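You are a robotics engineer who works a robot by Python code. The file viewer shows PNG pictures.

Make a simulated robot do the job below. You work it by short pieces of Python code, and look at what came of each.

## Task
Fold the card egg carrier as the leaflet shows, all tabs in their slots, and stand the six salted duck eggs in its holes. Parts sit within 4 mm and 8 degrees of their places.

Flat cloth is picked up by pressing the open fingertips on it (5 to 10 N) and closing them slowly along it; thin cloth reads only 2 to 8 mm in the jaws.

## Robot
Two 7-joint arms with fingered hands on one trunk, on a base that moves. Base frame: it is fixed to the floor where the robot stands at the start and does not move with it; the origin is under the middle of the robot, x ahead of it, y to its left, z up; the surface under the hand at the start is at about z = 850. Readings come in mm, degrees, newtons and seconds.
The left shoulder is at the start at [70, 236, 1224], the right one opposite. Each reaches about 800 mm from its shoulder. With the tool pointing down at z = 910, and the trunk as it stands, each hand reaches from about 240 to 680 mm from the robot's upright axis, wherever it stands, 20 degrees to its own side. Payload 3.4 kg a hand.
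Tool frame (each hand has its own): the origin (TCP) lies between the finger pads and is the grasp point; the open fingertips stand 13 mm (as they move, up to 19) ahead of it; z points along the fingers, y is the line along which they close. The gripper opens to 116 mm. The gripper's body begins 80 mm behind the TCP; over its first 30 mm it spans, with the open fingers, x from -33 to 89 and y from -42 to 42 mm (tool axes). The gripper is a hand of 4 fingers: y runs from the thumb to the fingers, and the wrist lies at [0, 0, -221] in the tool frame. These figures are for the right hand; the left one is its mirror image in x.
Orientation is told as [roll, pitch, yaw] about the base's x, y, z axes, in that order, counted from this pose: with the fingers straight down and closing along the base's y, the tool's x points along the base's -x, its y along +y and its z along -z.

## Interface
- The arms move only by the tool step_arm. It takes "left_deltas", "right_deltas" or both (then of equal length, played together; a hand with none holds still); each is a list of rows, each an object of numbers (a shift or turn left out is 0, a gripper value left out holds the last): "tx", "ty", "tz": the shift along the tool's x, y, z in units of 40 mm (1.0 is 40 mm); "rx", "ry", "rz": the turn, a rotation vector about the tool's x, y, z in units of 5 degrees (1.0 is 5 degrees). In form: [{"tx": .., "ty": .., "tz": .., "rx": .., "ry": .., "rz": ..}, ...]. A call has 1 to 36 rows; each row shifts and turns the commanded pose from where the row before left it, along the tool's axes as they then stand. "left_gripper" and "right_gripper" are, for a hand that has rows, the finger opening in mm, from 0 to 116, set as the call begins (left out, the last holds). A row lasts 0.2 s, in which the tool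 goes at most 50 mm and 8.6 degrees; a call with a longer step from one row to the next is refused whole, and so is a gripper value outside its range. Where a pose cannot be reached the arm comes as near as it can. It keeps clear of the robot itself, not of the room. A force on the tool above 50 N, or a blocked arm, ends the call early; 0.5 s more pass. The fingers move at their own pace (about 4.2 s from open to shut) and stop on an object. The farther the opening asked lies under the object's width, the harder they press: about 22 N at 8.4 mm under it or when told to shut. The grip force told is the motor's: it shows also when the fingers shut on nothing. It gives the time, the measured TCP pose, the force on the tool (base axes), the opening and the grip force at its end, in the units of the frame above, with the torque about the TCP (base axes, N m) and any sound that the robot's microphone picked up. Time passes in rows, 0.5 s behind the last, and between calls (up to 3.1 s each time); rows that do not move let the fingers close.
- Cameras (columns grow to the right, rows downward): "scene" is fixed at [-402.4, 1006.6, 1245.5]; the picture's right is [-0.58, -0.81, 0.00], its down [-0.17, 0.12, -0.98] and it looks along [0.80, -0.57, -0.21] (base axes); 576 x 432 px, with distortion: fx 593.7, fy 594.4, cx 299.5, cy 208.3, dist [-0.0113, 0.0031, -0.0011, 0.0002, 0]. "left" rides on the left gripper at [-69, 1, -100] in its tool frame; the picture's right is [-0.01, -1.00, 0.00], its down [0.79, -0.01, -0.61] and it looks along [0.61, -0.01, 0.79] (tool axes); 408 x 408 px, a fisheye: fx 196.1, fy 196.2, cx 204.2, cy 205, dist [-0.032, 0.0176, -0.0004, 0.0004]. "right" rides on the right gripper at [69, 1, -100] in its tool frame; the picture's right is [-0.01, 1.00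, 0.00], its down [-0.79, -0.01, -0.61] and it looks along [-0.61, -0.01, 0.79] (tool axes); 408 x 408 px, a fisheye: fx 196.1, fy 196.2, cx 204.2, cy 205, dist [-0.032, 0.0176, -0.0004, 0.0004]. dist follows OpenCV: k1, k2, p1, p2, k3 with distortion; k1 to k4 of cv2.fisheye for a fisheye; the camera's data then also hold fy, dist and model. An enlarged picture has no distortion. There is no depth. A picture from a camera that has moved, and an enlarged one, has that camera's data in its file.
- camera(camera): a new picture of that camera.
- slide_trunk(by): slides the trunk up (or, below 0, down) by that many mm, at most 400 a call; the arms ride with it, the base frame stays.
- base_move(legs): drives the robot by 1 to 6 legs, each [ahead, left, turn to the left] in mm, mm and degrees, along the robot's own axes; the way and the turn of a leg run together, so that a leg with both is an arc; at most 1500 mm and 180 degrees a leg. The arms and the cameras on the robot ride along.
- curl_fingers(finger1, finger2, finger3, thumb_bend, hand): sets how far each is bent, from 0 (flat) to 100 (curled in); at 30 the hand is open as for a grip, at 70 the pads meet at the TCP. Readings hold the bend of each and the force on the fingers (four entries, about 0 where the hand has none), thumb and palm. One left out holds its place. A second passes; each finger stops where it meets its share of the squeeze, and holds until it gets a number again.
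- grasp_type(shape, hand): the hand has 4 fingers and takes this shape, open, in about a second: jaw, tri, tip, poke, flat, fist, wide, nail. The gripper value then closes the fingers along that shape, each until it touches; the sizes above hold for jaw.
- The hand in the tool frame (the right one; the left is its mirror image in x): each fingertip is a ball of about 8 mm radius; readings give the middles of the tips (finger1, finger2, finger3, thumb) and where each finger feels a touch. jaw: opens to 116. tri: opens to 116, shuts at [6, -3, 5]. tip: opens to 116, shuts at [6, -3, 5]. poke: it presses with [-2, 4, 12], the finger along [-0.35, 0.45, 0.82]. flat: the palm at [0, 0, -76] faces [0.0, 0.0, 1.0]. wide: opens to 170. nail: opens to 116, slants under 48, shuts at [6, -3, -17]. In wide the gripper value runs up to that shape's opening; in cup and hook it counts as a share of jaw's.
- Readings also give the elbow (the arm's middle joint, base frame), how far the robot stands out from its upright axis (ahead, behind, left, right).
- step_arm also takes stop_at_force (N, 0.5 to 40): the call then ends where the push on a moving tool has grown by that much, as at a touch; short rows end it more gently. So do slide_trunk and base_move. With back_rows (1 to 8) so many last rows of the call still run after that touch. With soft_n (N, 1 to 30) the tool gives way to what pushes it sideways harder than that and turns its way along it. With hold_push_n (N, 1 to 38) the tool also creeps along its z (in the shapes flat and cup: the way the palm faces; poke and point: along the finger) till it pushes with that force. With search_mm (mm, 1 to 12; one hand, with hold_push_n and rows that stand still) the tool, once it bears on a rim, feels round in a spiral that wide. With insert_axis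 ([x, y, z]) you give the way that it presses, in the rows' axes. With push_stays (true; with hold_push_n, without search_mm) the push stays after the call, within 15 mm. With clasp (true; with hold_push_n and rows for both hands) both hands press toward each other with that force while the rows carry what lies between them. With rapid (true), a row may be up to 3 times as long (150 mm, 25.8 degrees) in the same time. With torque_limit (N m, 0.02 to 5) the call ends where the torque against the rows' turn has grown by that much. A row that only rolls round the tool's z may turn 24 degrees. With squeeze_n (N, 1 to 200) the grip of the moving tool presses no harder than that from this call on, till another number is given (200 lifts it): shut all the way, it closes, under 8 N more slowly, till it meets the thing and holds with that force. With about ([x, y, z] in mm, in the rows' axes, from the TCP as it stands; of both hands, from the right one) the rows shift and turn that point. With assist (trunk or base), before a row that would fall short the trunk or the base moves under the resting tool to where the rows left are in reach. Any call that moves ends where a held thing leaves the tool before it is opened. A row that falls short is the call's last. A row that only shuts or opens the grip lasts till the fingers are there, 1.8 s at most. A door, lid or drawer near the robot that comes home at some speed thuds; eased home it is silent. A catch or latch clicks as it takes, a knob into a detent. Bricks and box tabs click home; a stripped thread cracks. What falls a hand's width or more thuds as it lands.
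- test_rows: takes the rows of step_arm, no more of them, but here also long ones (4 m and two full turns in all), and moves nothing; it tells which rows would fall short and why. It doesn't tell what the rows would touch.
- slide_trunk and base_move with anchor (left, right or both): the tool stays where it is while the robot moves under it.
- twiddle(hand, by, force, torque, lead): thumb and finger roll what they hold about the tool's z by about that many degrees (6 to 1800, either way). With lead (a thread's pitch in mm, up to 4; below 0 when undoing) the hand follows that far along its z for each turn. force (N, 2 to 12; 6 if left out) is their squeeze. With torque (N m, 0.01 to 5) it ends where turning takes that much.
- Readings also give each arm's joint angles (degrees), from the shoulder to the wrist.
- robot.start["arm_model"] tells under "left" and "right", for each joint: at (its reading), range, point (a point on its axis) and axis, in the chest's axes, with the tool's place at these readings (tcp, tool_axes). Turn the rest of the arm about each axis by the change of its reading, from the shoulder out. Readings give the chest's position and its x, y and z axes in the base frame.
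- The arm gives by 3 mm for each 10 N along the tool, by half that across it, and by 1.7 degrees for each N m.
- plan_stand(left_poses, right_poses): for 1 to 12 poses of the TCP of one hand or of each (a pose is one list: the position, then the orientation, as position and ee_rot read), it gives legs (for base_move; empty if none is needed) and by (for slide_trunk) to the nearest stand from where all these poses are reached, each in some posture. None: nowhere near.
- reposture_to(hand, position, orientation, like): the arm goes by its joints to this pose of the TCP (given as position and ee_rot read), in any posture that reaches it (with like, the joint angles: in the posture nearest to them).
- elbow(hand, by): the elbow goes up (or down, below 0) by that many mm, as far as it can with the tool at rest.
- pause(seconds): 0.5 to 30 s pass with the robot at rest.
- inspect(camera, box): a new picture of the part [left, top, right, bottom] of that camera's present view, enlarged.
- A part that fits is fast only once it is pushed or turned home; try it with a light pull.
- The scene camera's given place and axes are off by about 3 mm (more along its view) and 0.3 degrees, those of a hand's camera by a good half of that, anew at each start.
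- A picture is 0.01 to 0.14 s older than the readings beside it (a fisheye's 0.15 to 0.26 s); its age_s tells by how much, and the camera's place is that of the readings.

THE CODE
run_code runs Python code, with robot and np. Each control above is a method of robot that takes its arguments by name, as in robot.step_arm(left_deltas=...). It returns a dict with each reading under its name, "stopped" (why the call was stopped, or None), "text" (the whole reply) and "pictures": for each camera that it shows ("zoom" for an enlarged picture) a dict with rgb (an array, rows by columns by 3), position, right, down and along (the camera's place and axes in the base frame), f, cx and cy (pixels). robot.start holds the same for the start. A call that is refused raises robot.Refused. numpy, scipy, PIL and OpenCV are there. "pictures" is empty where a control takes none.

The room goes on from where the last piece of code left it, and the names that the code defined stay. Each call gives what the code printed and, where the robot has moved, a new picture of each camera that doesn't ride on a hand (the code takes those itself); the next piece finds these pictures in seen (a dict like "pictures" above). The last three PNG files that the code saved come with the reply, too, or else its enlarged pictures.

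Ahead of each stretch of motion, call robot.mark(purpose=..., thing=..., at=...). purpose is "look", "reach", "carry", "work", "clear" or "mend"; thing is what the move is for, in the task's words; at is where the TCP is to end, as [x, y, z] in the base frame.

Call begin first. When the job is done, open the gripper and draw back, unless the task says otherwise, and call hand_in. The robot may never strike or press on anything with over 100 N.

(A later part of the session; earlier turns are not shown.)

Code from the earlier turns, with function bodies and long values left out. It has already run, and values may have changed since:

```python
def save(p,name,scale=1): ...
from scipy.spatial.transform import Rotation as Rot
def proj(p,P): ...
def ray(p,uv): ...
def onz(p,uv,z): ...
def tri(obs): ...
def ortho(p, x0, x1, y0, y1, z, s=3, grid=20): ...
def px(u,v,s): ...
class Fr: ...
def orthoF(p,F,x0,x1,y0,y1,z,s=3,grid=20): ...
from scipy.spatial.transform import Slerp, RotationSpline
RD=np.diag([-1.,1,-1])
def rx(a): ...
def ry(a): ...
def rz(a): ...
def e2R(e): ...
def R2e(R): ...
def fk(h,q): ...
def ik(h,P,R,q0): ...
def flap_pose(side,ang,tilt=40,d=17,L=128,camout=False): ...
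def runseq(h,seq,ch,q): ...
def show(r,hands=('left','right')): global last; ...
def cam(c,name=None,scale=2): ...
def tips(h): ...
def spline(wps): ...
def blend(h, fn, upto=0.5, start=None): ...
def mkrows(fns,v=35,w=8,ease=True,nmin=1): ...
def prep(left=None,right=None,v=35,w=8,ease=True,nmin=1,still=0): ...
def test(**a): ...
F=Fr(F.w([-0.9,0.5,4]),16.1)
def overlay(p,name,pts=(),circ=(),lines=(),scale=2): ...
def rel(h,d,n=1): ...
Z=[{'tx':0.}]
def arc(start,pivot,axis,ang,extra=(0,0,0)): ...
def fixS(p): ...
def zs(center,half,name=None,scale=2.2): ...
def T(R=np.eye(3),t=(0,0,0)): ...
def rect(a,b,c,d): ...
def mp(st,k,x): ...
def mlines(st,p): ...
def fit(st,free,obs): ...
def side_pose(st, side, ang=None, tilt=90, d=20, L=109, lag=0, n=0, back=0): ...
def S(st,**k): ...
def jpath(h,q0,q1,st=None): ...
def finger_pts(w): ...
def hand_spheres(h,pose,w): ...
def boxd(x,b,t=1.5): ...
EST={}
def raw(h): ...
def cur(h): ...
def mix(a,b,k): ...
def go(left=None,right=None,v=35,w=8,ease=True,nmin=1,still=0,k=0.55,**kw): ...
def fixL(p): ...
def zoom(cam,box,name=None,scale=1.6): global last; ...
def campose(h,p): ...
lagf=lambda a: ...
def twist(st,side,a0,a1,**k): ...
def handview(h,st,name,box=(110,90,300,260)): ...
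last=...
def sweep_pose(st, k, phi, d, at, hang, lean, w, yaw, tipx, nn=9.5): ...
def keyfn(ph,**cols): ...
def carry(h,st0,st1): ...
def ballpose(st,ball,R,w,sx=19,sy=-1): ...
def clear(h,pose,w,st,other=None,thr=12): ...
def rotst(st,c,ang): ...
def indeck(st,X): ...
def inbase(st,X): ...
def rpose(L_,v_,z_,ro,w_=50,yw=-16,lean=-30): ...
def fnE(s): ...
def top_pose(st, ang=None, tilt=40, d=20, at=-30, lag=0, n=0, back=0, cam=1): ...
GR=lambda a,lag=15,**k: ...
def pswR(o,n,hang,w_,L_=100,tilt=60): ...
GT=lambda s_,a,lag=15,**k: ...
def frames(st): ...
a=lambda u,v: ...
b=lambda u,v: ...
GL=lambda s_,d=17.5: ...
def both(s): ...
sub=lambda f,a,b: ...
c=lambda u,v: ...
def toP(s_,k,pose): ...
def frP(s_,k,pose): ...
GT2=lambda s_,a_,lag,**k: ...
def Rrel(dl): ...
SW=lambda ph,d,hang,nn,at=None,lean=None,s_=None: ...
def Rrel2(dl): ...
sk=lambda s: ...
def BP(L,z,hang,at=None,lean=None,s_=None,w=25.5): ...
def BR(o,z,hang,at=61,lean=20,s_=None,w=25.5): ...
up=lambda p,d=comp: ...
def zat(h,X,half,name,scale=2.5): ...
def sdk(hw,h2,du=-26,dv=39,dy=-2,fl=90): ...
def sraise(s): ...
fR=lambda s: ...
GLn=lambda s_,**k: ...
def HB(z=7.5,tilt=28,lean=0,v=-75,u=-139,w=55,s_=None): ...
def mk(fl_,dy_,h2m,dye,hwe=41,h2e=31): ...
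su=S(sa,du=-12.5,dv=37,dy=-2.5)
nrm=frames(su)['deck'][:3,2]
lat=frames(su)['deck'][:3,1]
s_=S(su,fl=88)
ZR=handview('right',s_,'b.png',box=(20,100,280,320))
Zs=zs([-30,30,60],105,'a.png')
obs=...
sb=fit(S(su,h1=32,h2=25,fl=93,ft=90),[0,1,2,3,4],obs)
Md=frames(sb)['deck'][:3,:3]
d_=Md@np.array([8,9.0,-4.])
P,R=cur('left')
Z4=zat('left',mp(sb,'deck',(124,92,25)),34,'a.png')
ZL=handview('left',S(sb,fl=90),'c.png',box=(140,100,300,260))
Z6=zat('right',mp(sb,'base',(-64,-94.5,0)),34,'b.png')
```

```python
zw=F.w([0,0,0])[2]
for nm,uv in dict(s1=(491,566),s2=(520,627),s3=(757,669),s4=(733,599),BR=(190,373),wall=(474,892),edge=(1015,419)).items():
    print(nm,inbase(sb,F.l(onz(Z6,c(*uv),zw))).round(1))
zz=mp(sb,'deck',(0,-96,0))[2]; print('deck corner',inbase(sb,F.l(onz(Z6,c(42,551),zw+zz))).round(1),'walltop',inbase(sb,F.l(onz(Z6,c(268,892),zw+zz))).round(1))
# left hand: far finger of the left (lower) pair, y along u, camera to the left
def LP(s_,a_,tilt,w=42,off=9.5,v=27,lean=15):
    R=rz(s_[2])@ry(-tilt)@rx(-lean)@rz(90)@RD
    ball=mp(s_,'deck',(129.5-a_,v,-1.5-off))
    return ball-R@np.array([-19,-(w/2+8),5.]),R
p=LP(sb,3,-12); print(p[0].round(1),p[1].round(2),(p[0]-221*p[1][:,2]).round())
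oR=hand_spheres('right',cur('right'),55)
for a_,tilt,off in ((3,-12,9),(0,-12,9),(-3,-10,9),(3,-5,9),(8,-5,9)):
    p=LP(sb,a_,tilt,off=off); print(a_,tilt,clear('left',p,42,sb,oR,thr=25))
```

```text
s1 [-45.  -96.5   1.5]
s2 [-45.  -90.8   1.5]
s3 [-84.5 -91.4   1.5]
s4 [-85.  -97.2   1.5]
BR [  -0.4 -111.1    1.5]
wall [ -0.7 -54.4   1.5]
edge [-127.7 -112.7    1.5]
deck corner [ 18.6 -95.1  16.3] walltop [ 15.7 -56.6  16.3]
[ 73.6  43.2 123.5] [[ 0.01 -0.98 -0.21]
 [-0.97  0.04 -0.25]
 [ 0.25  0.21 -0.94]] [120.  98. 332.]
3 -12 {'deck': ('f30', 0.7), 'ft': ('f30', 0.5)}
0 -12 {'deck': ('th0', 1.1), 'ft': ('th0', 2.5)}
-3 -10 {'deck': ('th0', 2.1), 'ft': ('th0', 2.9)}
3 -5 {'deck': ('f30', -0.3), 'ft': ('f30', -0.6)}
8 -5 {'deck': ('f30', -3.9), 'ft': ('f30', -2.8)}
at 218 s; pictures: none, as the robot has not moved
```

```python
sb=S(sb,du=-12.3,dv=36.8,dy=-2.5,fl=91,ft=90)
def LC(s_,nu,tilt,rad=9.3,w=42,v=28,lean=15):
    R=rz(s_[2])@ry(-tilt)@rx(-lean)@rz(90)@RD
    ball=mp(s_,'deck',(128,v,0))+rz(s_[2])@np.array([np.cos(np.radians(nu)),0,np.sin(np.radians(nu))])*rad
    return ball-R@np.array([-19,-(w/2+8),5.]),R
def LP(s_,a_,tilt,w=42,off=8,v=28,lean=15):
    R=rz(s_[2])@ry(-tilt)@rx(-lean)@rz(90)@RD
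    return mp(s_,'deck',(128-a_,v,-1.5-off))-R@np.array([-19,-(w/2+8),5.]),R
P,R=cur('left'); Pe,Re=LC(sb,-12,-8,rad=14)
Rm=lambda t:Slerp([0,1],Rot.from_matrix([R,Re]))(t).as_matrix()
wL=[(P+Md@[0,-3,9],R),(P+Md@[6,-6,32],Rm(.08)),(np.array([20,105,160.]),Rm(.5)),(np.array([62,56,178.]),Rm(.9)),(Pe+[1,0,28],Re),(Pe,Re)]
f=spline([cur('left')]+wL)
for s in np.linspace(0,1,17): print(round(s,2),f(s)[0].round(1),R2e(f(s)[1]).round(),clear('left',f(s),min(42,20+s*100),sb,oR,thr=15))
H=lambda h1,h2:S(sb,h1=h1,h2=h2)
push=[(sb,LC(sb,-18,-8)),(H(43,29),LP(H(43,29),0,-8)),(H(56,44),LP(H(56,44),5,-12)),(H(64,53),LP(H(64,53),11,-13,off=8.3)),(H(70,60),LP(H(70,60),20,-12,off=9)),(H(75,68),LP(H(75,68),33,-10,off=9.7)),(H(80,75),LP(H(80,75),44,-6,off=10)),(H(87,85),LP(H(87,85),46,10,off=10)),(H(90,90),LP(H(90,90),46,18,off=10))]
for s_,p in push: print(s_[3]+s_[4],p[0].round(1),clear('left',p,42,s_,oR,thr=25))
r=test(left=wL,v=25,w=7.5)
r=test(left=wL[2:]+[p for _,p in push],v=45,w=8.4,ease=False)
```

```text
0.0 [ 28.7 137.4  92.7] [  4. -65.   5.] {'fl': ('th0', -1.3)}
0.06 [ 16.  133.9 103.6] [  3. -64.   7.] {'fl': ('f30', 10.8)}
0.12 [  7.1 132.6 115.8] [ -3. -60.  17.] {}
0.19 [  7.4 130.  125.5] [ -8. -54.  26.] {}
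0.25 [  8.9 126.  134.7] [-10. -48.  33.] {}
0.31 [ 11.3 121.  143.1] [-12. -41.  40.] {}
0.38 [ 14.3 115.2 150.5] [-12. -35.  45.] {}
0.44 [ 17.8 109.  156.8] [-12. -28.  51.] {}
0.5 [ 21.6 102.3 161.8] [-10. -21.  56.] {}
0.56 [ 27.6  93.8 166.6] [ -9. -14.  61.] {}
0.62 [ 35.5  83.8 171.1] [-7. -8. 66.] {}
0.69 [ 44.6  73.4 174.8] [-4. -2. 71.] {}
0.75 [ 53.9  63.6 177.2] [-1.  4. 76.] {}
0.81 [ 62.9  55.3 177.9] [ 3.  9. 82.] {}
0.88 [ 74.2  46.9 167.7] [ 7. 13. 87.] {}
0.94 [ 78.8  43.8 150.6] [ 8. 15. 90.] {'ft': ('f10', 12.4)}
1.0 [ 77.8  43.8 126.7] [ 8. 15. 90.] {'deck': ('th0', 4.7), 'ft': ('th0', 5.4)}
52.133107541118164 [ 73.   44.  126.7] {'deck': ('th0', -0.1), 'ft': ('th0', 0.9)}
72.0 [ 31.1  45.9 151.2] {'deck': ('th0', -0.0), 'ft': ('th0', 1.5)}
100.0 [-33.5  48.7 161.5] {'deck': ('th0', 0.0), 'ft': ('th0', 2.1)}
117.0 [-69.2  50.2 149.9] {'deck': ('th0', 0.3), 'ft': ('th0', 5.6)}
130.0 [-89.3  51.1 131.5] {'deck': ('th0', 1.0), 'ft': ('th0', 13.3)}
143.0 [-100.    51.6  107.9] {'deck': ('th0', 1.7), 'ft': ('f10', 9.2)}
155.0 [-105.7   51.8   86.4] {'deck': ('th0', 2.0), 'ft': ('f10', 1.3)}
172.0 [-120.    52.5   55.5] {'deck': ('th0', 2.0), 'ft': ('f10', -0.3), 'hand': ('f20', 12.3)}
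180.0 [-124.3   52.6   40. ] {'base': ('f10', 13.8), 'deck': ('th0', 2.0), 'ft': ('f10', -0.3), 'table': ('f10', 16.8), 'hand': ('f20', 12.3)}
[19] every row is in reach
left fingertips at the last pose, as now bent (base frame): [[604.0, 527.0, 972.0], [614.0, 491.0, 982.0], [649.0, 500.0, 977.0], [639.0, 534.0, 967.0]]
[23] every row is in reach
left fingertips at the last pose, as now bent (base frame): [[412.0, 480.0, 877.0], [418.0, 444.0, 888.0], [451.0, 452.0, 899.0], [446.0, 487.0, 889.0]]
at 218 s; pictures: scene
```

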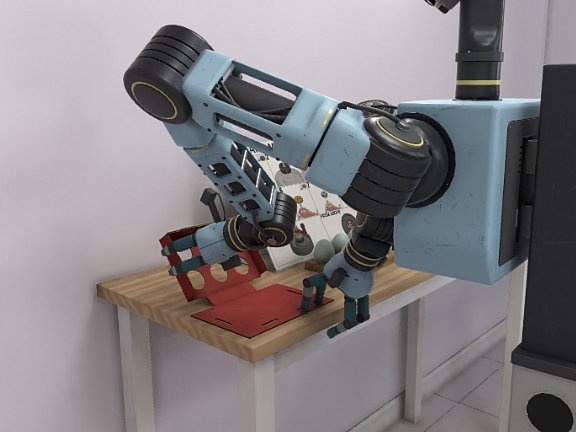

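```python
robot.mark(purpose='reach',thing='deck of the egg carrier',at=F.w(Pe).tolist())
r=go(left=wL,v=25,w=7.5,left_gripper=42)
ZL=handview('left',sb,'c.png',box=(90,70,320,280))
ZR=handview('right',sb,'b.png',box=(20,100,280,320))
Zs=zs([20,50,90],70); overlay(Zs,'a.png',lines=mlines(sb,Zs),circ=[(t,8) for t in tips('left')],scale=2.2)
print(indeck(sb,tips('left')).round(1), (tips('left')[3]-mp(sb,'deck',(128,28,0))).round(1))
```

```text
t 222.3 stopped None {}
  left card pos [ 74.7  45.  126.6] rot [ 8.3 14.6 90. ] F [-0.04  0.22  0.2 ] M [ 0.01 -0.01  0.02] w 41.5 g 0.1 q [ 102.   18. -104.   58.  -59.   85.   35.] ff [0.0, 0.1, 0.1, 0.0, 0.1, 0.0]
  right card pos [-189.   -12.7   -7.8] rot [-29.4  -0.1  87.6] F [-4.22 -2.01 18.1 ] M [-0.03 -0.77 -0.03] w 56.4 g 3.5 q [  94.   -2. -116.  127. -124.   88.  138.] ff [0.1, 0.1, 9.2, 0.1, 8.9, 0.0]
    left aim [ 77.8  43.8 126.7] off [-3.1  1.2 -0.1]
    right_still pressing with 20
    right_touch [None, None, [-18.0, -36.6, 10.8], [19.0, -36.4, 10.0]]
campose [ 76.2  46.9 127.3]
campose [-189.3  -11.8  -10.1]
[[104.8  28.5  38.7]
 [114.3  -8.3  43.9]
 [142.   -8.1  -6.1]
 [133.6  27.1 -11.1]] [12.1 -1.4 -2.4]
at 222 s; pictures: scene, c.png, b.png, a.png
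```

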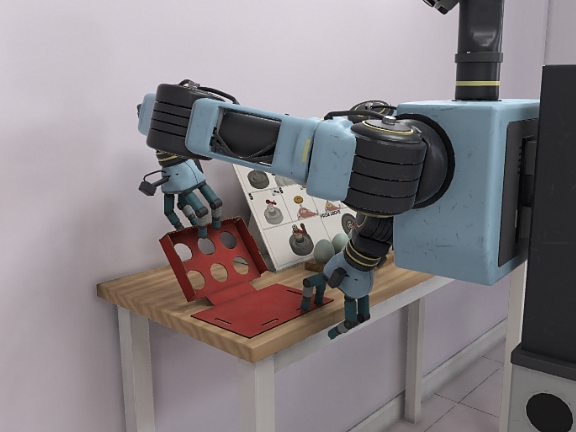

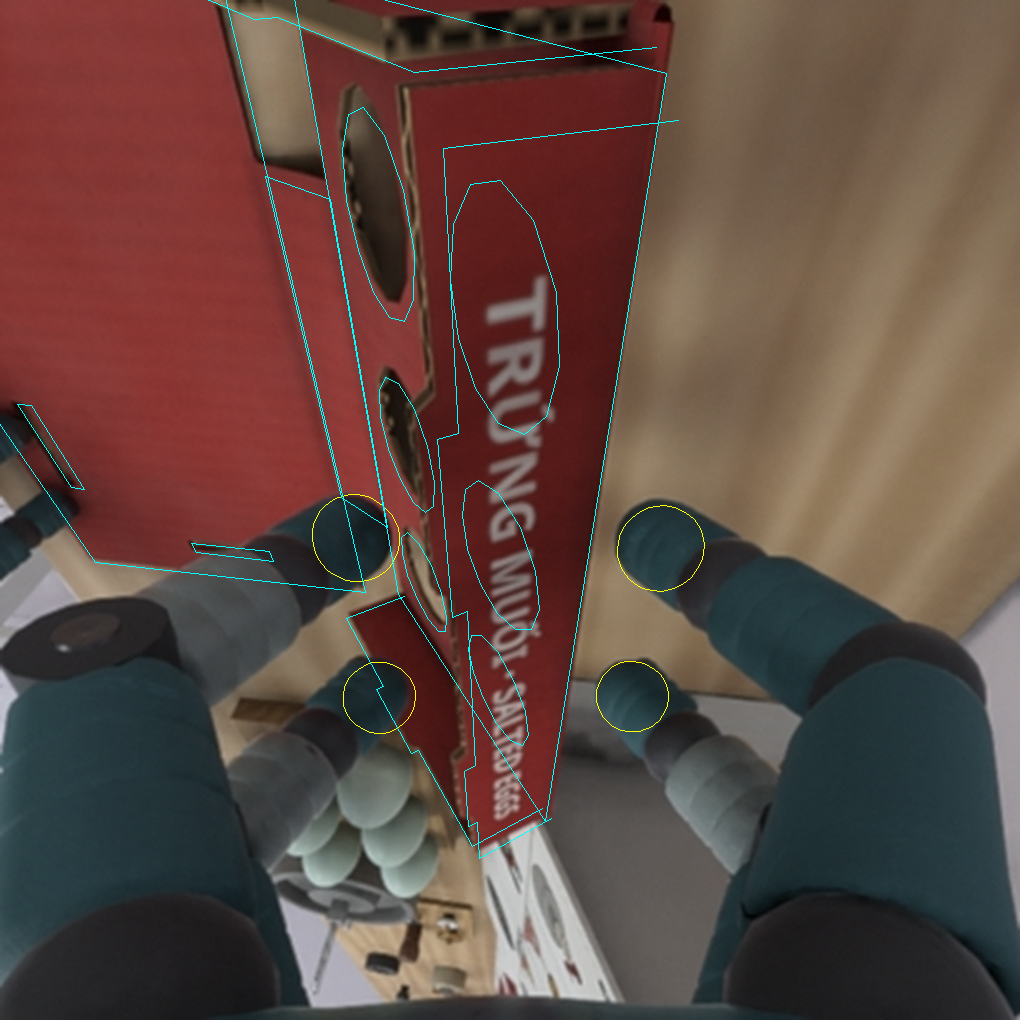

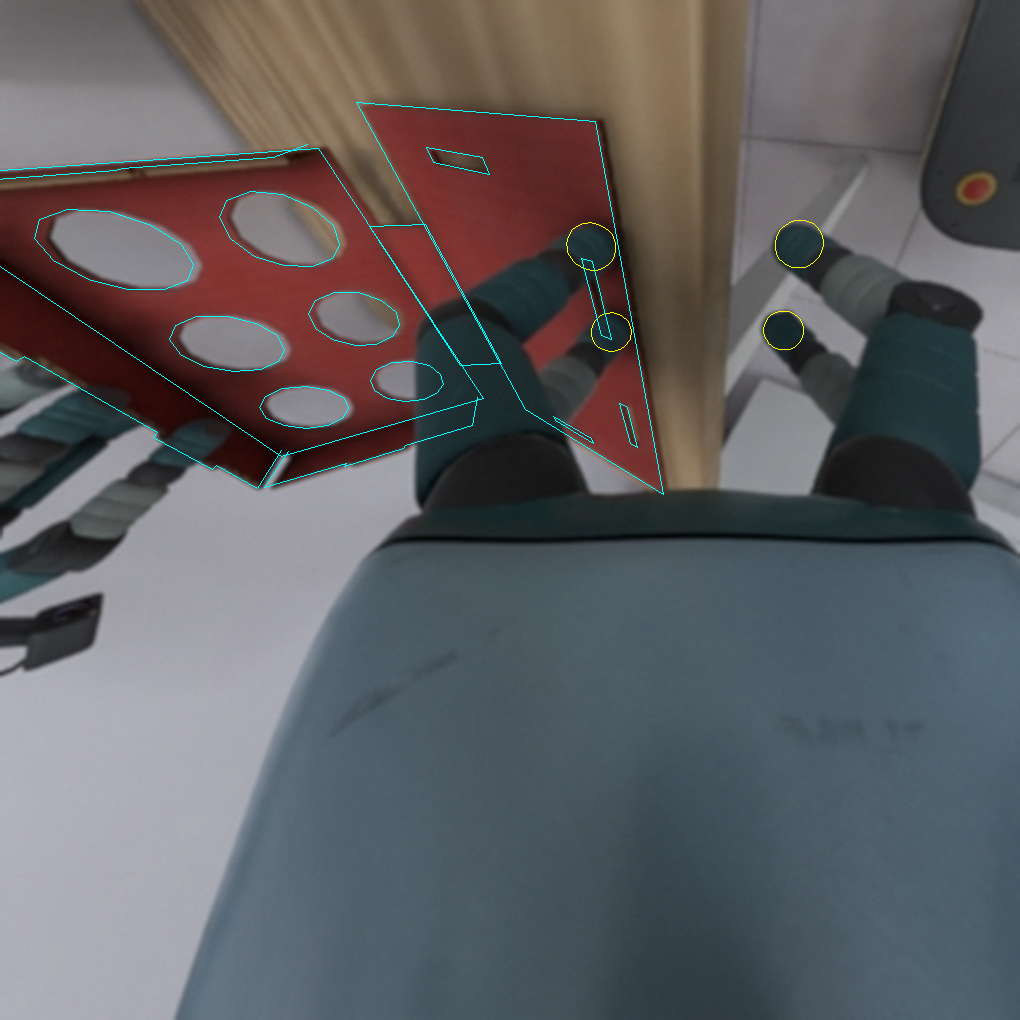

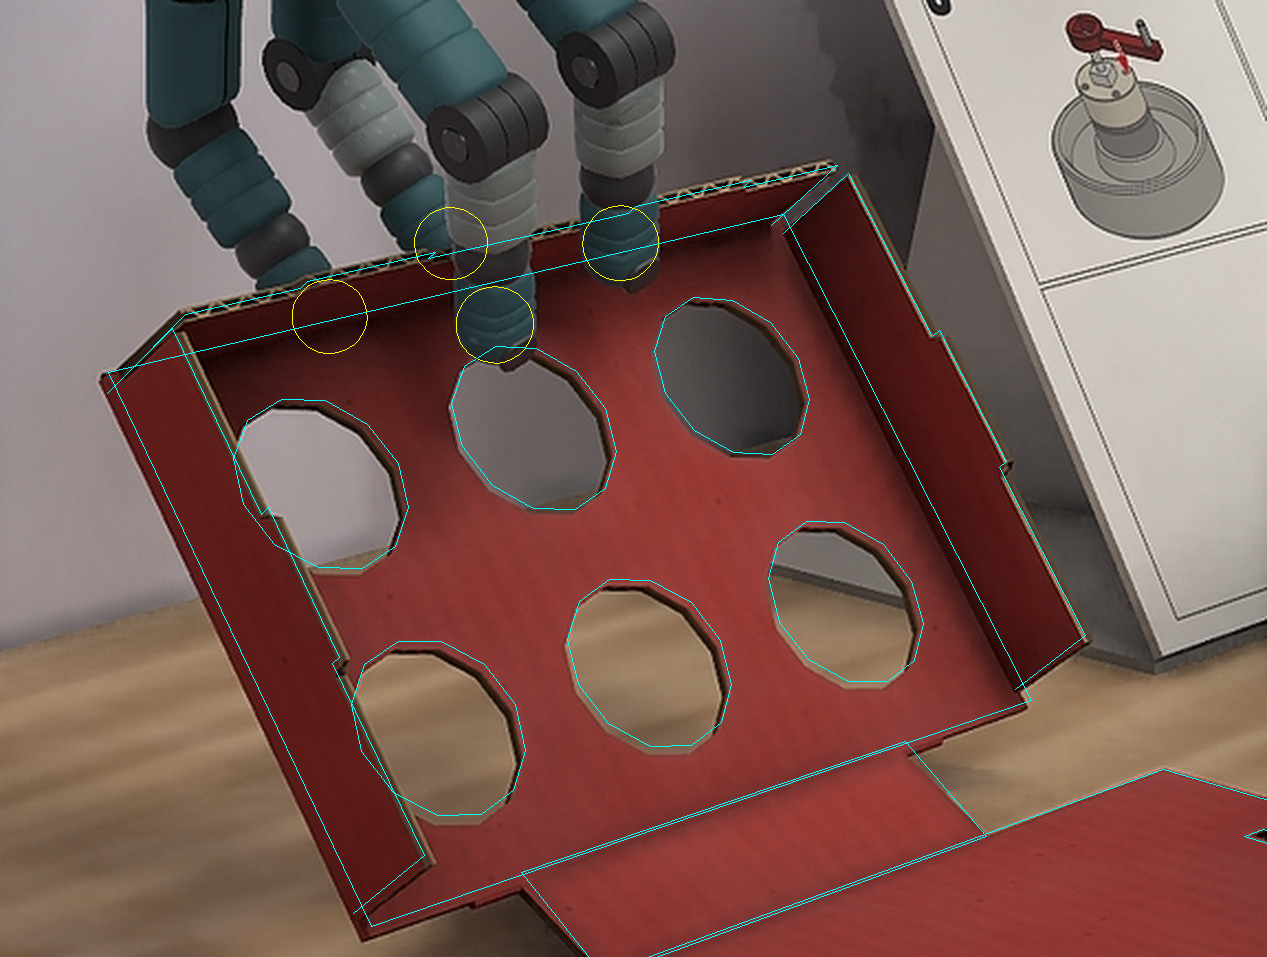

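```python
robot.mark(purpose='work',thing='deck of the egg carrier',at=F.w(push[-1][1][0]).tolist())
kp=keyfn([33.4,43,56,66],h2=[18.8,29,44,55],a=[0,0,5,13],tilt=[-8,-8,-12,-13],off=[8,8,8,8.5])
def pp(s):
    k=kp(s); s_=H(k['ph'],k['h2']); th=k['ph']+k['h2']
    return LC(s_,-20,k['tilt'],9.5) if th<70 else LP(s_,k['a'],k['tilt'],off=k['off'])
fL=blend('left',pp,.1)
r=test(left=fL,v=17,w=6); assert 'every row' in r['text']
r=go(left=fL,v=17,w=6)
s_=H(66,55)
ZL=handview('left',s_,'c.png',box=(90,40,350,280))
ZR=handview('right',s_,'b.png',box=(20,100,280,320))
Zs=zs([-60,40,60],85); overlay(Zs,'a.png',lines=mlines(s_,Zs),circ=[(t,8) for t in tips('left')],scale=2.2)
print(indeck(s_,tips('left')).round(1))
```

```text
[12] every row is in reach
left fingertips at the last pose, as now bent (base frame): [[445.0, 488.0, 994.0], [456.0, 453.0, 1005.0], [510.0, 466.0, 991.0], [500.0, 500.0, 982.0]]
t 225.3 stopped None {}
  left card pos [-73.8  50.8 145.1] rot [13.  14.6 91. ] F [ 0.04 -0.22  1.1 ] M [-0.   -0.05 -0.02] w 42.3 g 0.0 q [ 111.   39. -106.  103.  -56.   79.   56.] ff [0.0, 0.0, 0.0, 0.0, 0.8, 0.0]
  right card pos [-188.1  -12.1   -9.3] rot [-29.4  -0.1  87.5] F [-2.52 -1.88 17.9 ] M [-0.04 -0.71 -0.05] w 54.5 g 1.3 q [  94.   -1. -116.  127. -124.   88.  138.] ff [0.0, 0.1, 8.2, 0.0, 10.2, 0.0]
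    left aim [-76.4  50.6 145.4] off [ 2.6  0.3 -0.3]
    left_touch [None, None, None, [-18.9, -23.7, 9.6]]
    right_still pressing with 20
    right_touch [None, None, [-18.2, -36.9, 9.6], [19.0, -37.7, 9.8]]
campose [-72.3  52.1 146.2]
campose [-188.6  -11.6   -9.8]
[[154.1  28.2  29.9]
 [161.9  -8.6  22.2]
 [121.7  -8.5 -18.4]
 [114.5  26.6 -11.8]]
at 225 s; pictures: scene, c.png, b.png, a.png
```

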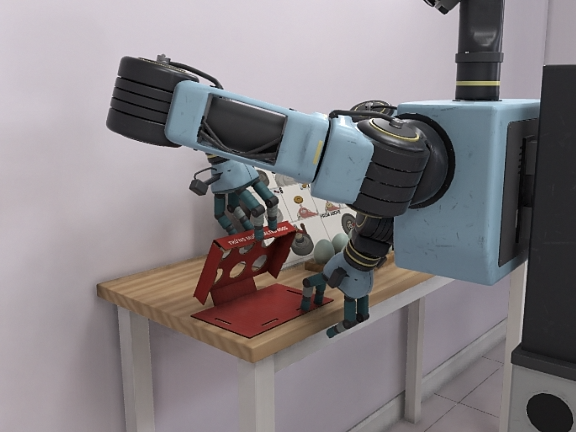

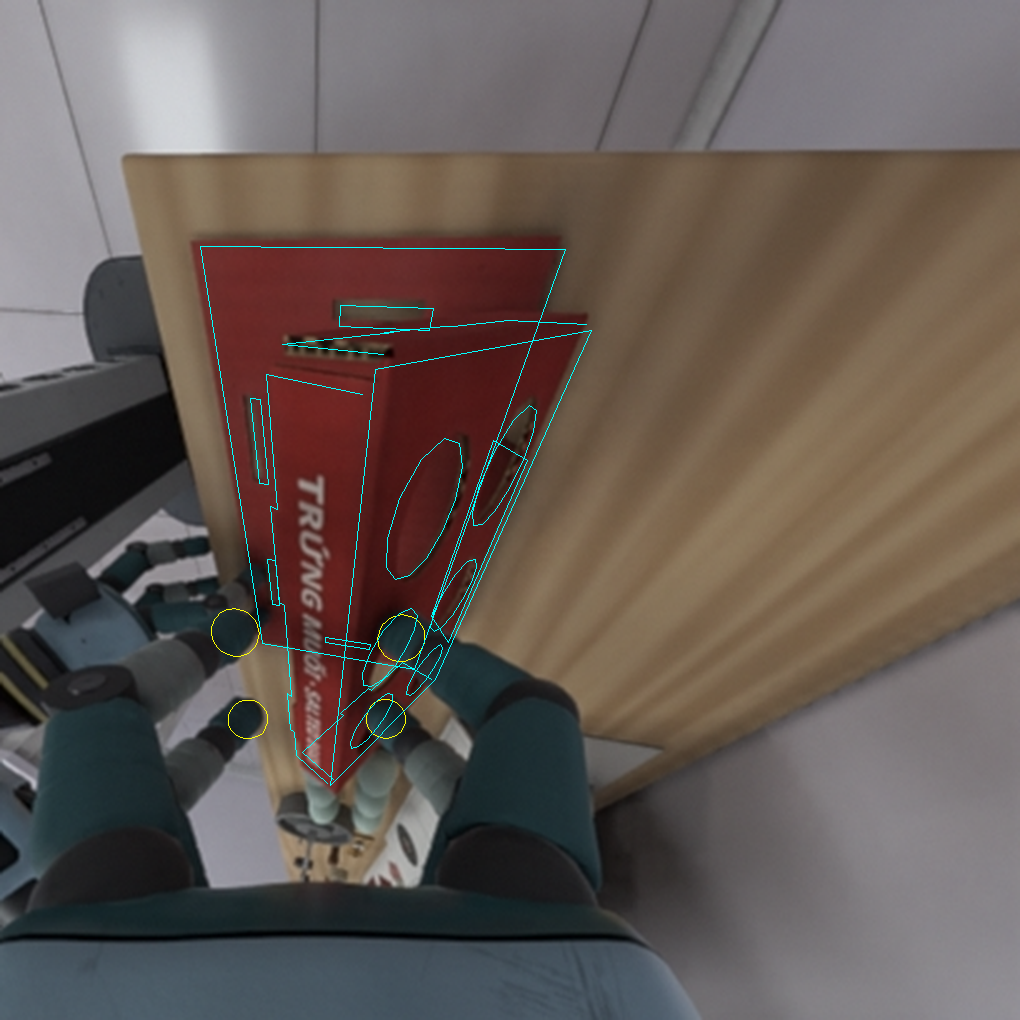

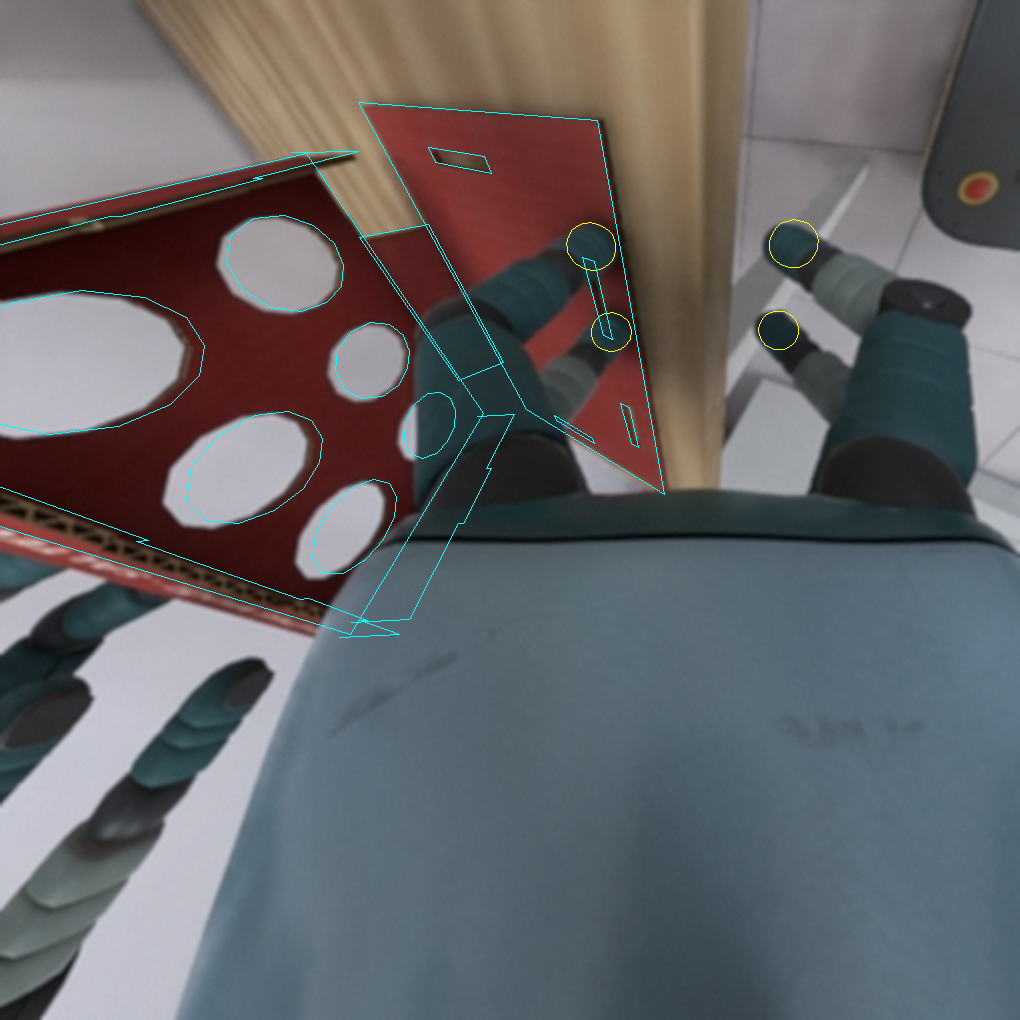

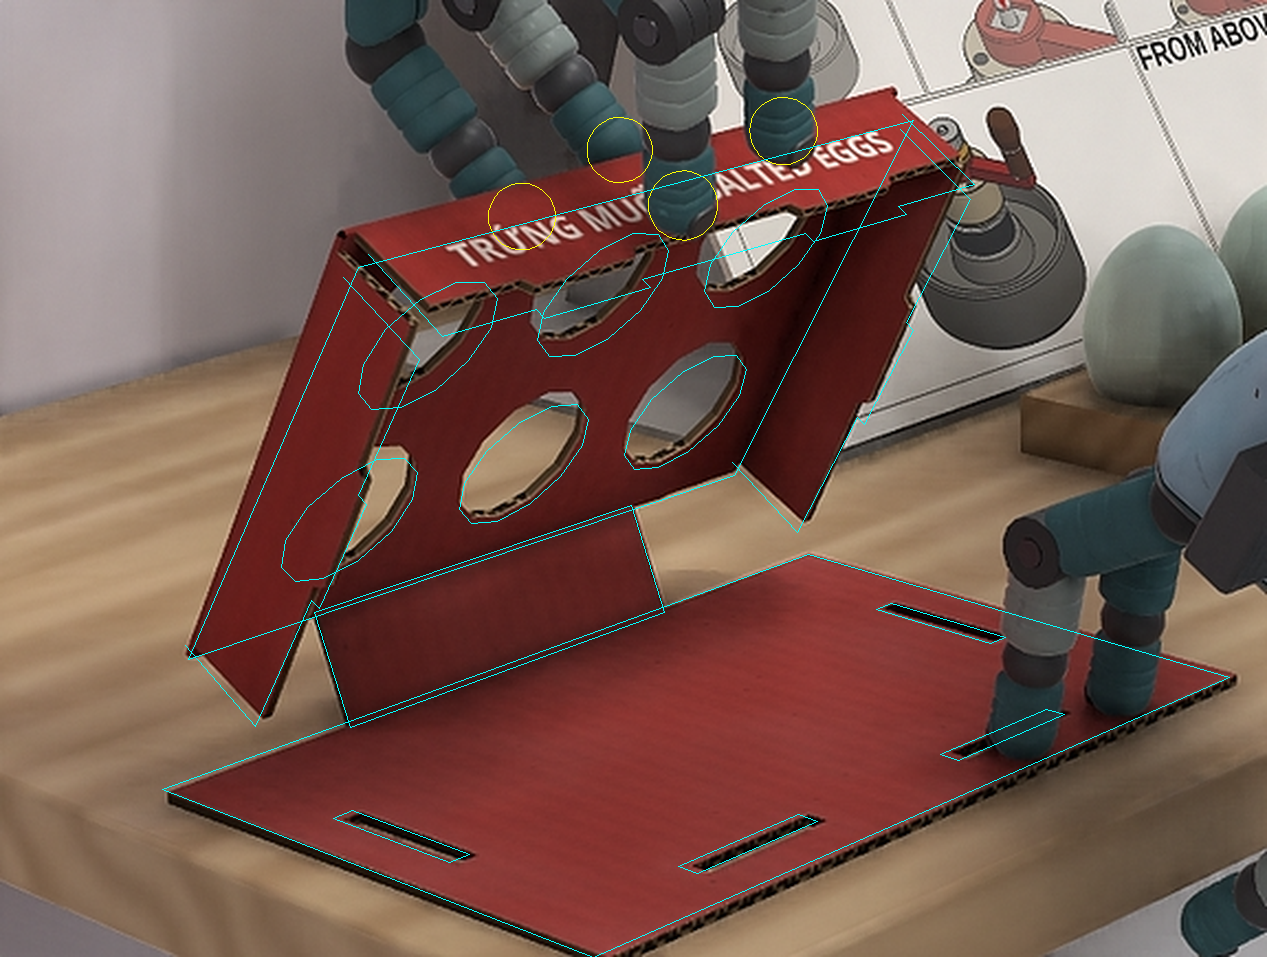

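```python
obs=[(Zs,'base',(0,112.5,1.5),a(168,791)),(Zs,'base',(0,-112.5,1.5),a(806,554)),(Zs,'base',(-146,-112.5,1.5),a(1236,675)),(Zs,'wall',(29.7,55,1.5),a(315,611)),(Zs,'wall',(29.7,-55,1.5),a(632,506)),(Zs,'fr',(3.5,-28.4,1.5),a(806,522)),(Zs,'fl',(3.5,28.4,-1.5),a(263,717)),(Zs,'ft',(28.4,91.5,-1.5),a(428,304)),(Zs,'deck',(128,94.5,0),a(341,235)),(Zs,'deck',(128,-94.5,0),a(893,91))]
sc=fit(s_,[0,1,2,3,4],obs)
print(indeck(sc,tips('left')).round(1))
kp=keyfn([66,72,78,82],h2=[52,61,70,78],a=[13,22,35,44],tilt=[-13,-12,-8,-2],off=[9,9.7,10,10])
def pp(s):
    k=kp(s); return LP(H(k['ph'],k['h2']),k['a'],k['tilt'],off=k['off'])
print(pp(0)[0]-cur('left')[0])
fL=blend('left',pp,.6)
r=test(left=fL,v=12,w=6); assert 'every row' in r['text']
r=go(left=fL,v=12,w=6)
s_=H(82,78)
ZL=handview('left',s_,'c.png',box=(90,40,350,280))
ZR=handview('right',s_,'b.png',box=(20,100,280,320))
Zs=zs([-80,40,30],85); overlay(Zs,'a.png',lines=mlines(s_,Zs),circ=[(t,8) for t in tips('left')],scale=2.2)
print(indeck(s_,tips('left')).round(1))
```

```text
fit [-12.4  36.   -2.1  68.3  48.6  91.   90.4  90.    0.    0.    0. ] res mm [-0.2 -0.3  0.7 -0.4 -1.2 -0.1  1.4  0.   0.8 -0.6 -1.   1.   0.3  0.9
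  0.1 -0.3 -0.4  0.3 -0.6  0.5]
[[150.6  29.6  39.9]
 [159.   -7.1  33. ]
 [121.8  -7.5 -10.4]
 [114.   27.7  -4.5]]
[ 4.5  -0.41  2.9 ]
[9] every row is in reach
left fingertips at the last pose, as now bent (base frame): [[410.0, 479.0, 922.0], [419.0, 444.0, 932.0], [476.0, 457.0, 929.0], [467.0, 492.0, 920.0]]
t 227.8 stopped None {}
  left card pos [-111.4   51.9   78.7] rot [ 2.2 14.9 88. ] F [-1.65 -0.67  2.5 ] M [-0.01 -0.09 -0.01] w 41.7 g 0.0 q [ 110.   46. -112.  123.  -75.   63.   67.] ff [1.4, 0.1, 0.1, 0.0, 2.9, 0.0]
  right card pos [-188.9  -12.6   -8.7] rot [-29.4  -0.2  87.5] F [-0.56 -0.15 17.8 ] M [-0.06 -0.66 -0.02] w 56.3 g 3.6 q [  94.   -1. -116.  127. -124.   88.  138.] ff [0.1, 0.0, 8.0, 0.0, 10.1, 0.1]
    left aim [-111.2   52.1   78.2] off [-0.1 -0.2  0.5]
    left_touch [[-19.1, 23.9, 7.8], None, None, [-23.0, -32.1, 13.7]]
    right_still pressing with 20
    right_touch [None, None, [-17.8, -36.7, 9.5], [19.1, -38.8, 9.6]]
campose [-111.8   54.2   79.5]
campose [-189.2  -11.5  -10.1]
[[140.   28.4   6.8]
 [142.1  -8.8  -4.8]
 [ 87.5  -8.9 -21.5]
 [ 84.1  27.5 -12.1]]
at 228 s; pictures: scene, c.png, b.png, a.png
```

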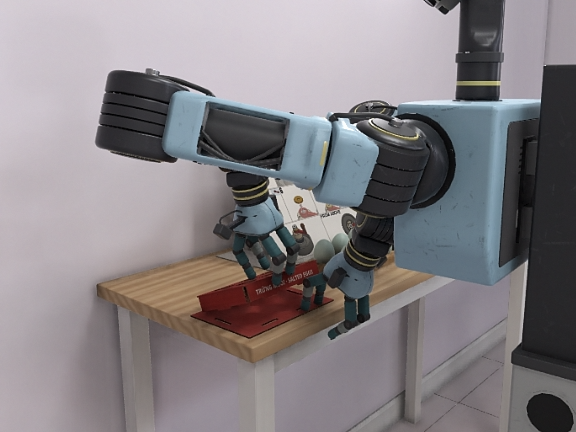

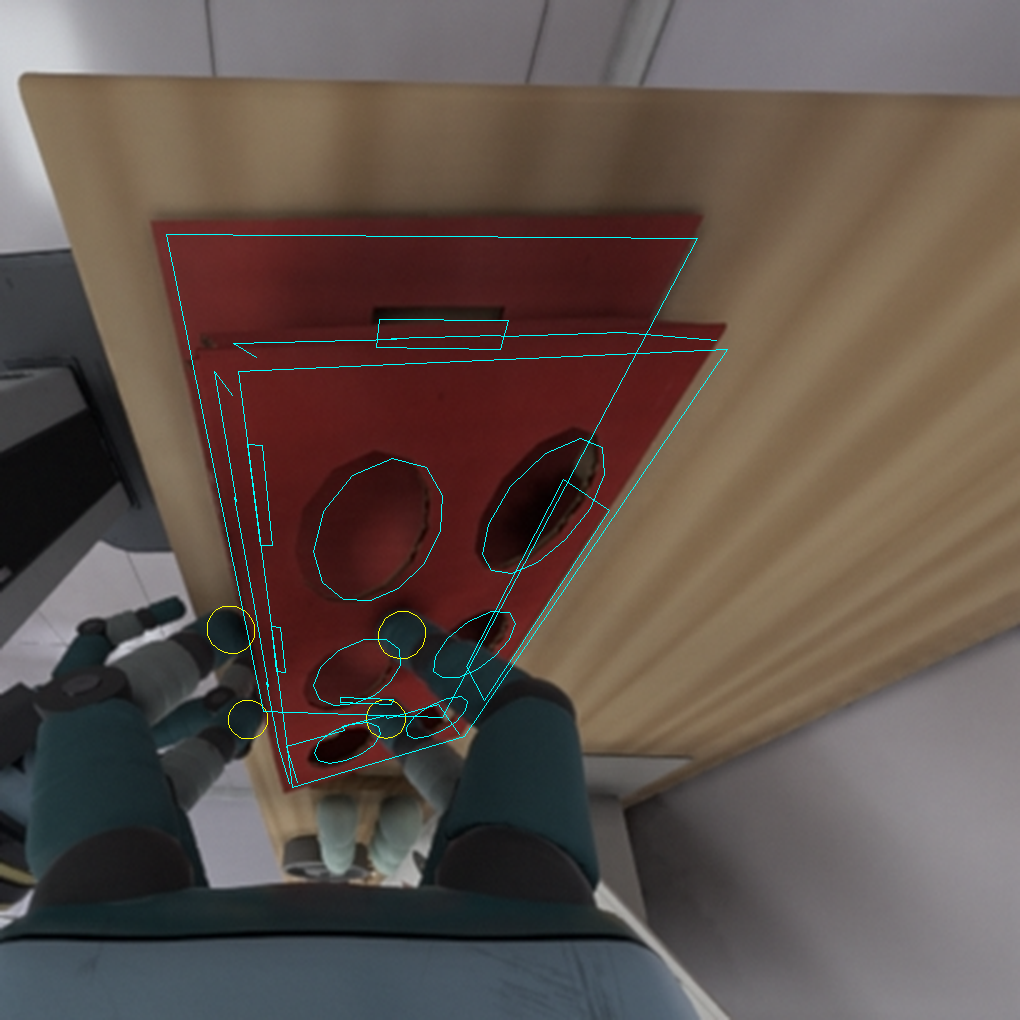

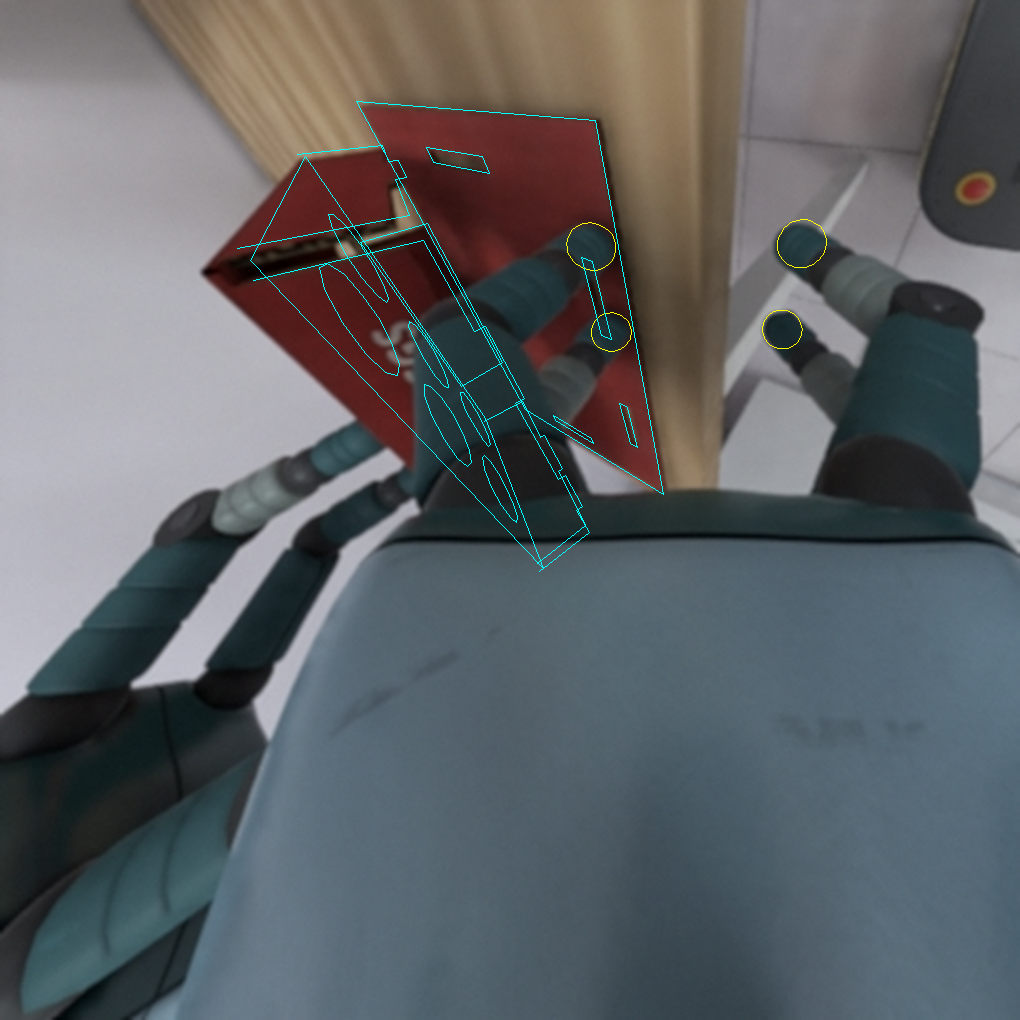

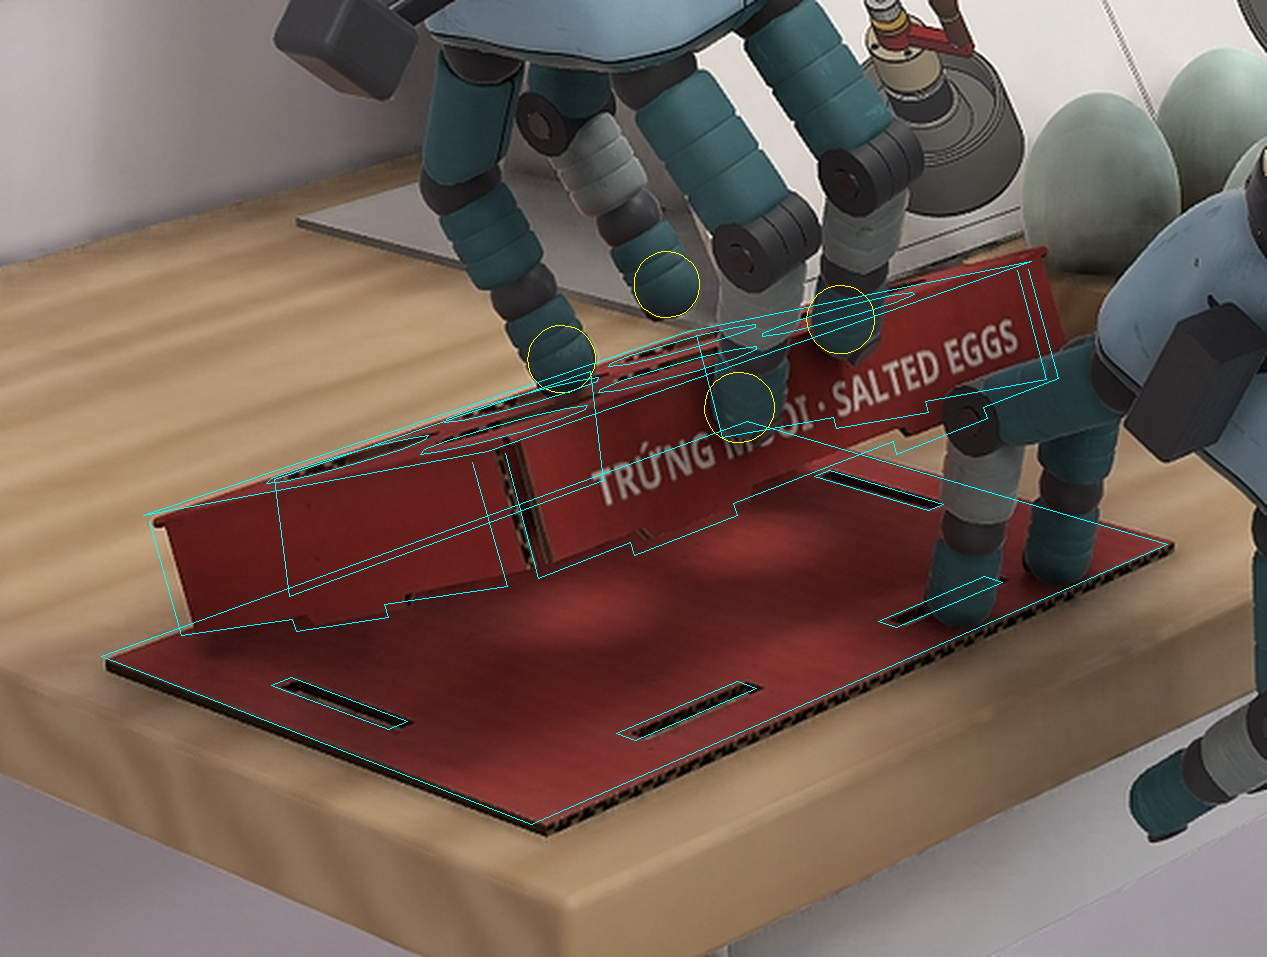

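```python
obs=[(Zs,'base',(0,112.5,1.5),a(106,658)),(Zs,'base',(-146,112.5,1.5),a(547,828)),(Zs,'base',(-146,-112.5,1.5),a(1173,542)),(Zs,'fl',(3.5,28.4,-1.5),a(191,626)),(Zs,'ft',(28.4,91.5,-1.5),a(554,561)),(Zs,'deck',(128,94.5,0),a(506,444)),(Zs,'deck',(128,-94.5,0),a(1044,251)),(Zs,'deck',(0,94.5,0),a(155,522))]
sc=fit(s_,[0,1,2,3,4,7],obs)
obs=[(ZR,'base',(0,-112.5,1.5),c(364,104)),(ZR,'base',(-146,-112.5,1.5),c(601,121)),(ZR,'base',(-146,112.5,1.5),c(664,490)),(ZR,'deck',(128,-94.5,0),c(211,271)),(ZR,'fr',(3.5,-28.4,-1.5),c(384,146))]
sc2=fit(sc,[0,1,2,3,4,8],obs)
print(indeck(sc,tips('left')).round(1))
```

```text
fit [-12.9  35.3  -2.1  84.9  73.7  91.   90.4  88.1   0.    0.    0. ] res mm [ 0.9 -0.4 -0.5 -1.2 -0.1 -0.1  0.9  2.4  0.1  0.2 -0.9 -0.2 -1.1  0.5
  0.5 -0.1]
fit [-10.7  37.5  -2.7  77.5  79.4  91.   90.4  88.1  -2.5   0.    0. ] res mm [-0.7 -0.5 -0.6  1.2 -0.2  0.8 -0.2 -1.   1.6  0.1]
[[137.6  30.9   9.7]
 [140.3  -6.3  -1.8]
 [ 86.1  -6.8 -19.8]
 [ 82.2  29.5 -10.6]]
at 228 s; pictures: none, as the robot has not moved
```

```python
Lrel=toP(sc,'deck',cur('left')); se=S(sc,h1=88.5,h2=84.8)
fL=lambda s:frP(sc+(se-sc)*s,'deck',Lrel)
print(clear('left',fL(1),42,se,oR,thr=25))
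r=go(left=fL,v=6,w=4)
Z6=zat('right',mp(se,'base',(-95,-90,8)),44,'b.png')
Z7=zat('left',mp(se,'base',(-75,94,8)),50,'c.png')
Zs=zs(mp(se,'base',(-85,70,12)),48,'a.png')
```

```text
{'deck': ('th0', 0.7), 'ft': ('f10', -0.8), 'hand': ('f20', 12.1)}
t 229.9 stopped None {}
  left card pos [-123.8   52.    51.1] rot [-13.1  14.4  84.2] F [ 0.42 -0.33  1.9 ] M [ 0.   -0.1   0.05] w 42.3 g 0.0 q [ 111.   49. -120.  137. -102.   55.   85.] ff [1.2, 0.0, 0.0, 0.1, 2.3, 0.1]
  right card pos [-188.6  -12.5   -8.7] rot [-29.3   0.1  87.5] F [-2.49 -1.78 18.5 ] M [-0.04 -0.73 -0.09] w 56.3 g 4.2 q [  94.   -1. -116.  127. -124.   88.  138.] ff [0.0, 0.0, 8.4, 0.0, 10.4, 0.0]
    left aim [-122.7   52.4   51.1] off [-1.1 -0.3  0. ]
    left_touch [[-18.7, 22.5, 6.8], None, None, [-23.1, -31.8, 14.9]]
    right_still pressing with 20
    right_touch [None, None, [-19.3, -36.2, 10.5], [17.8, -38.5, 10.4]]
Traceback (most recent call last):
  File "code126", line 6, in <module>
    Z7=zat('left',mp(se,'base',(-75,94,8)),50,'c.png')
  File "code106", line 10, in zat
    p=robot.camera(camera=h)['pictures'][h]; c_=proj(p,F.w(X)); return zoom(h,[c_[0]-half,c_[1]-half,c_[0]+half,c_[1]+half],name,scale)
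                                                                       ~~~~^^^^^^^^^^^^^^^^^^^^^^^^^^^^^^^^^^^^^^^^^^^^^^^^^^^^^^^^^^^^
  File "code30", line 4, in zoom
    r=robot.inspect(camera=cam,box=[float(b) for b in box]); p=r['pictures']['zoom']
Refused: -0.7783545914871581 is not a number from 0 to 408
at 230 s; pictures: scene, b.png
```

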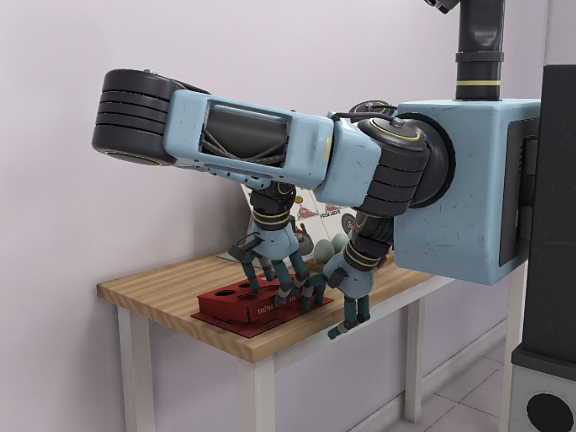

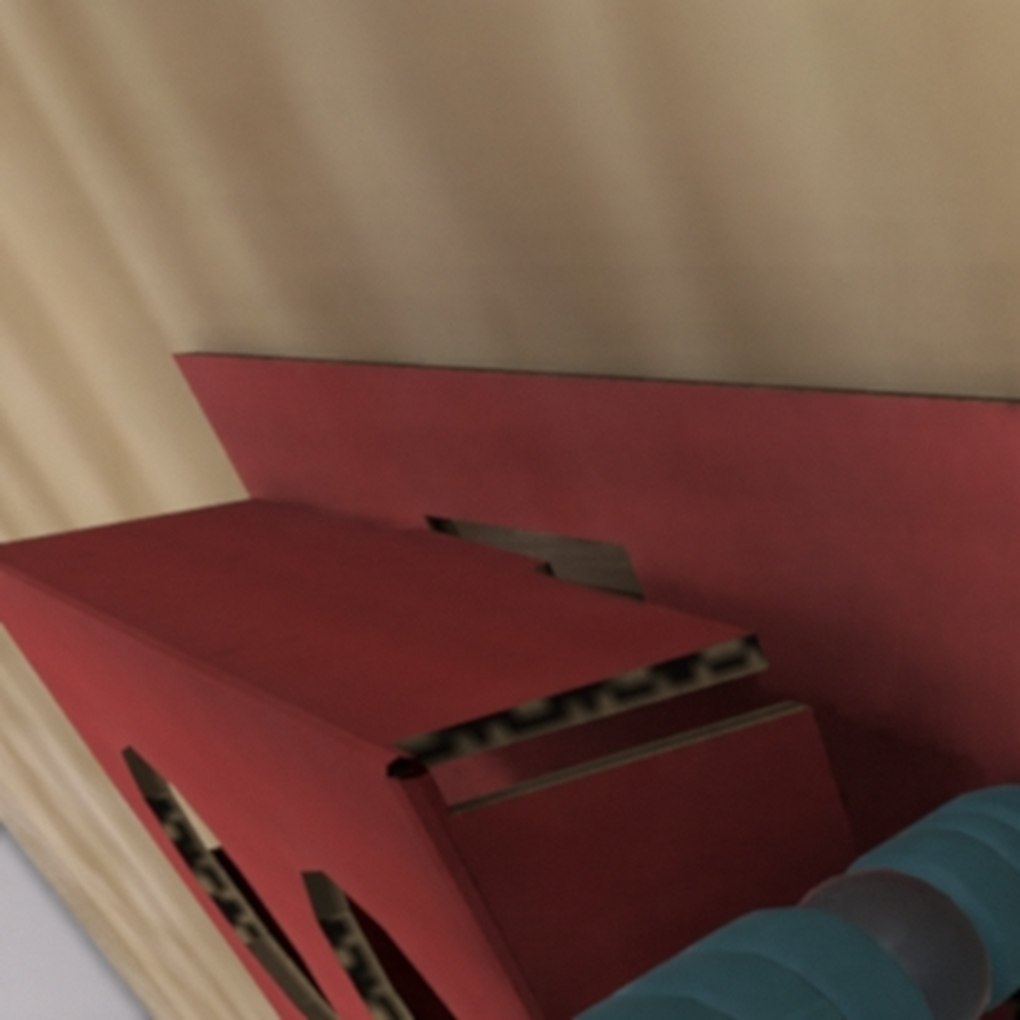

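```python
def zat(h,X,half,name,scale=2.5):
    p=robot.camera(camera=h)['pictures'][h]; c_=np.clip(proj(p,F.w(X)),half,408-half); return zoom(h,[c_[0]-half,c_[1]-half,c_[0]+half,c_[1]+half],name,scale)
Z7=zat('left',mp(se,'base',(-75,94,8)),75,'c.png')
Zs=zs(mp(se,'base',(-85,75,12)),48,'a.png')
overlay(Z6,'b.png',lines=mlines(se,Z6),scale=2.5)
```

```text
at 230 s; pictures: c.png, a.png, b.png
```

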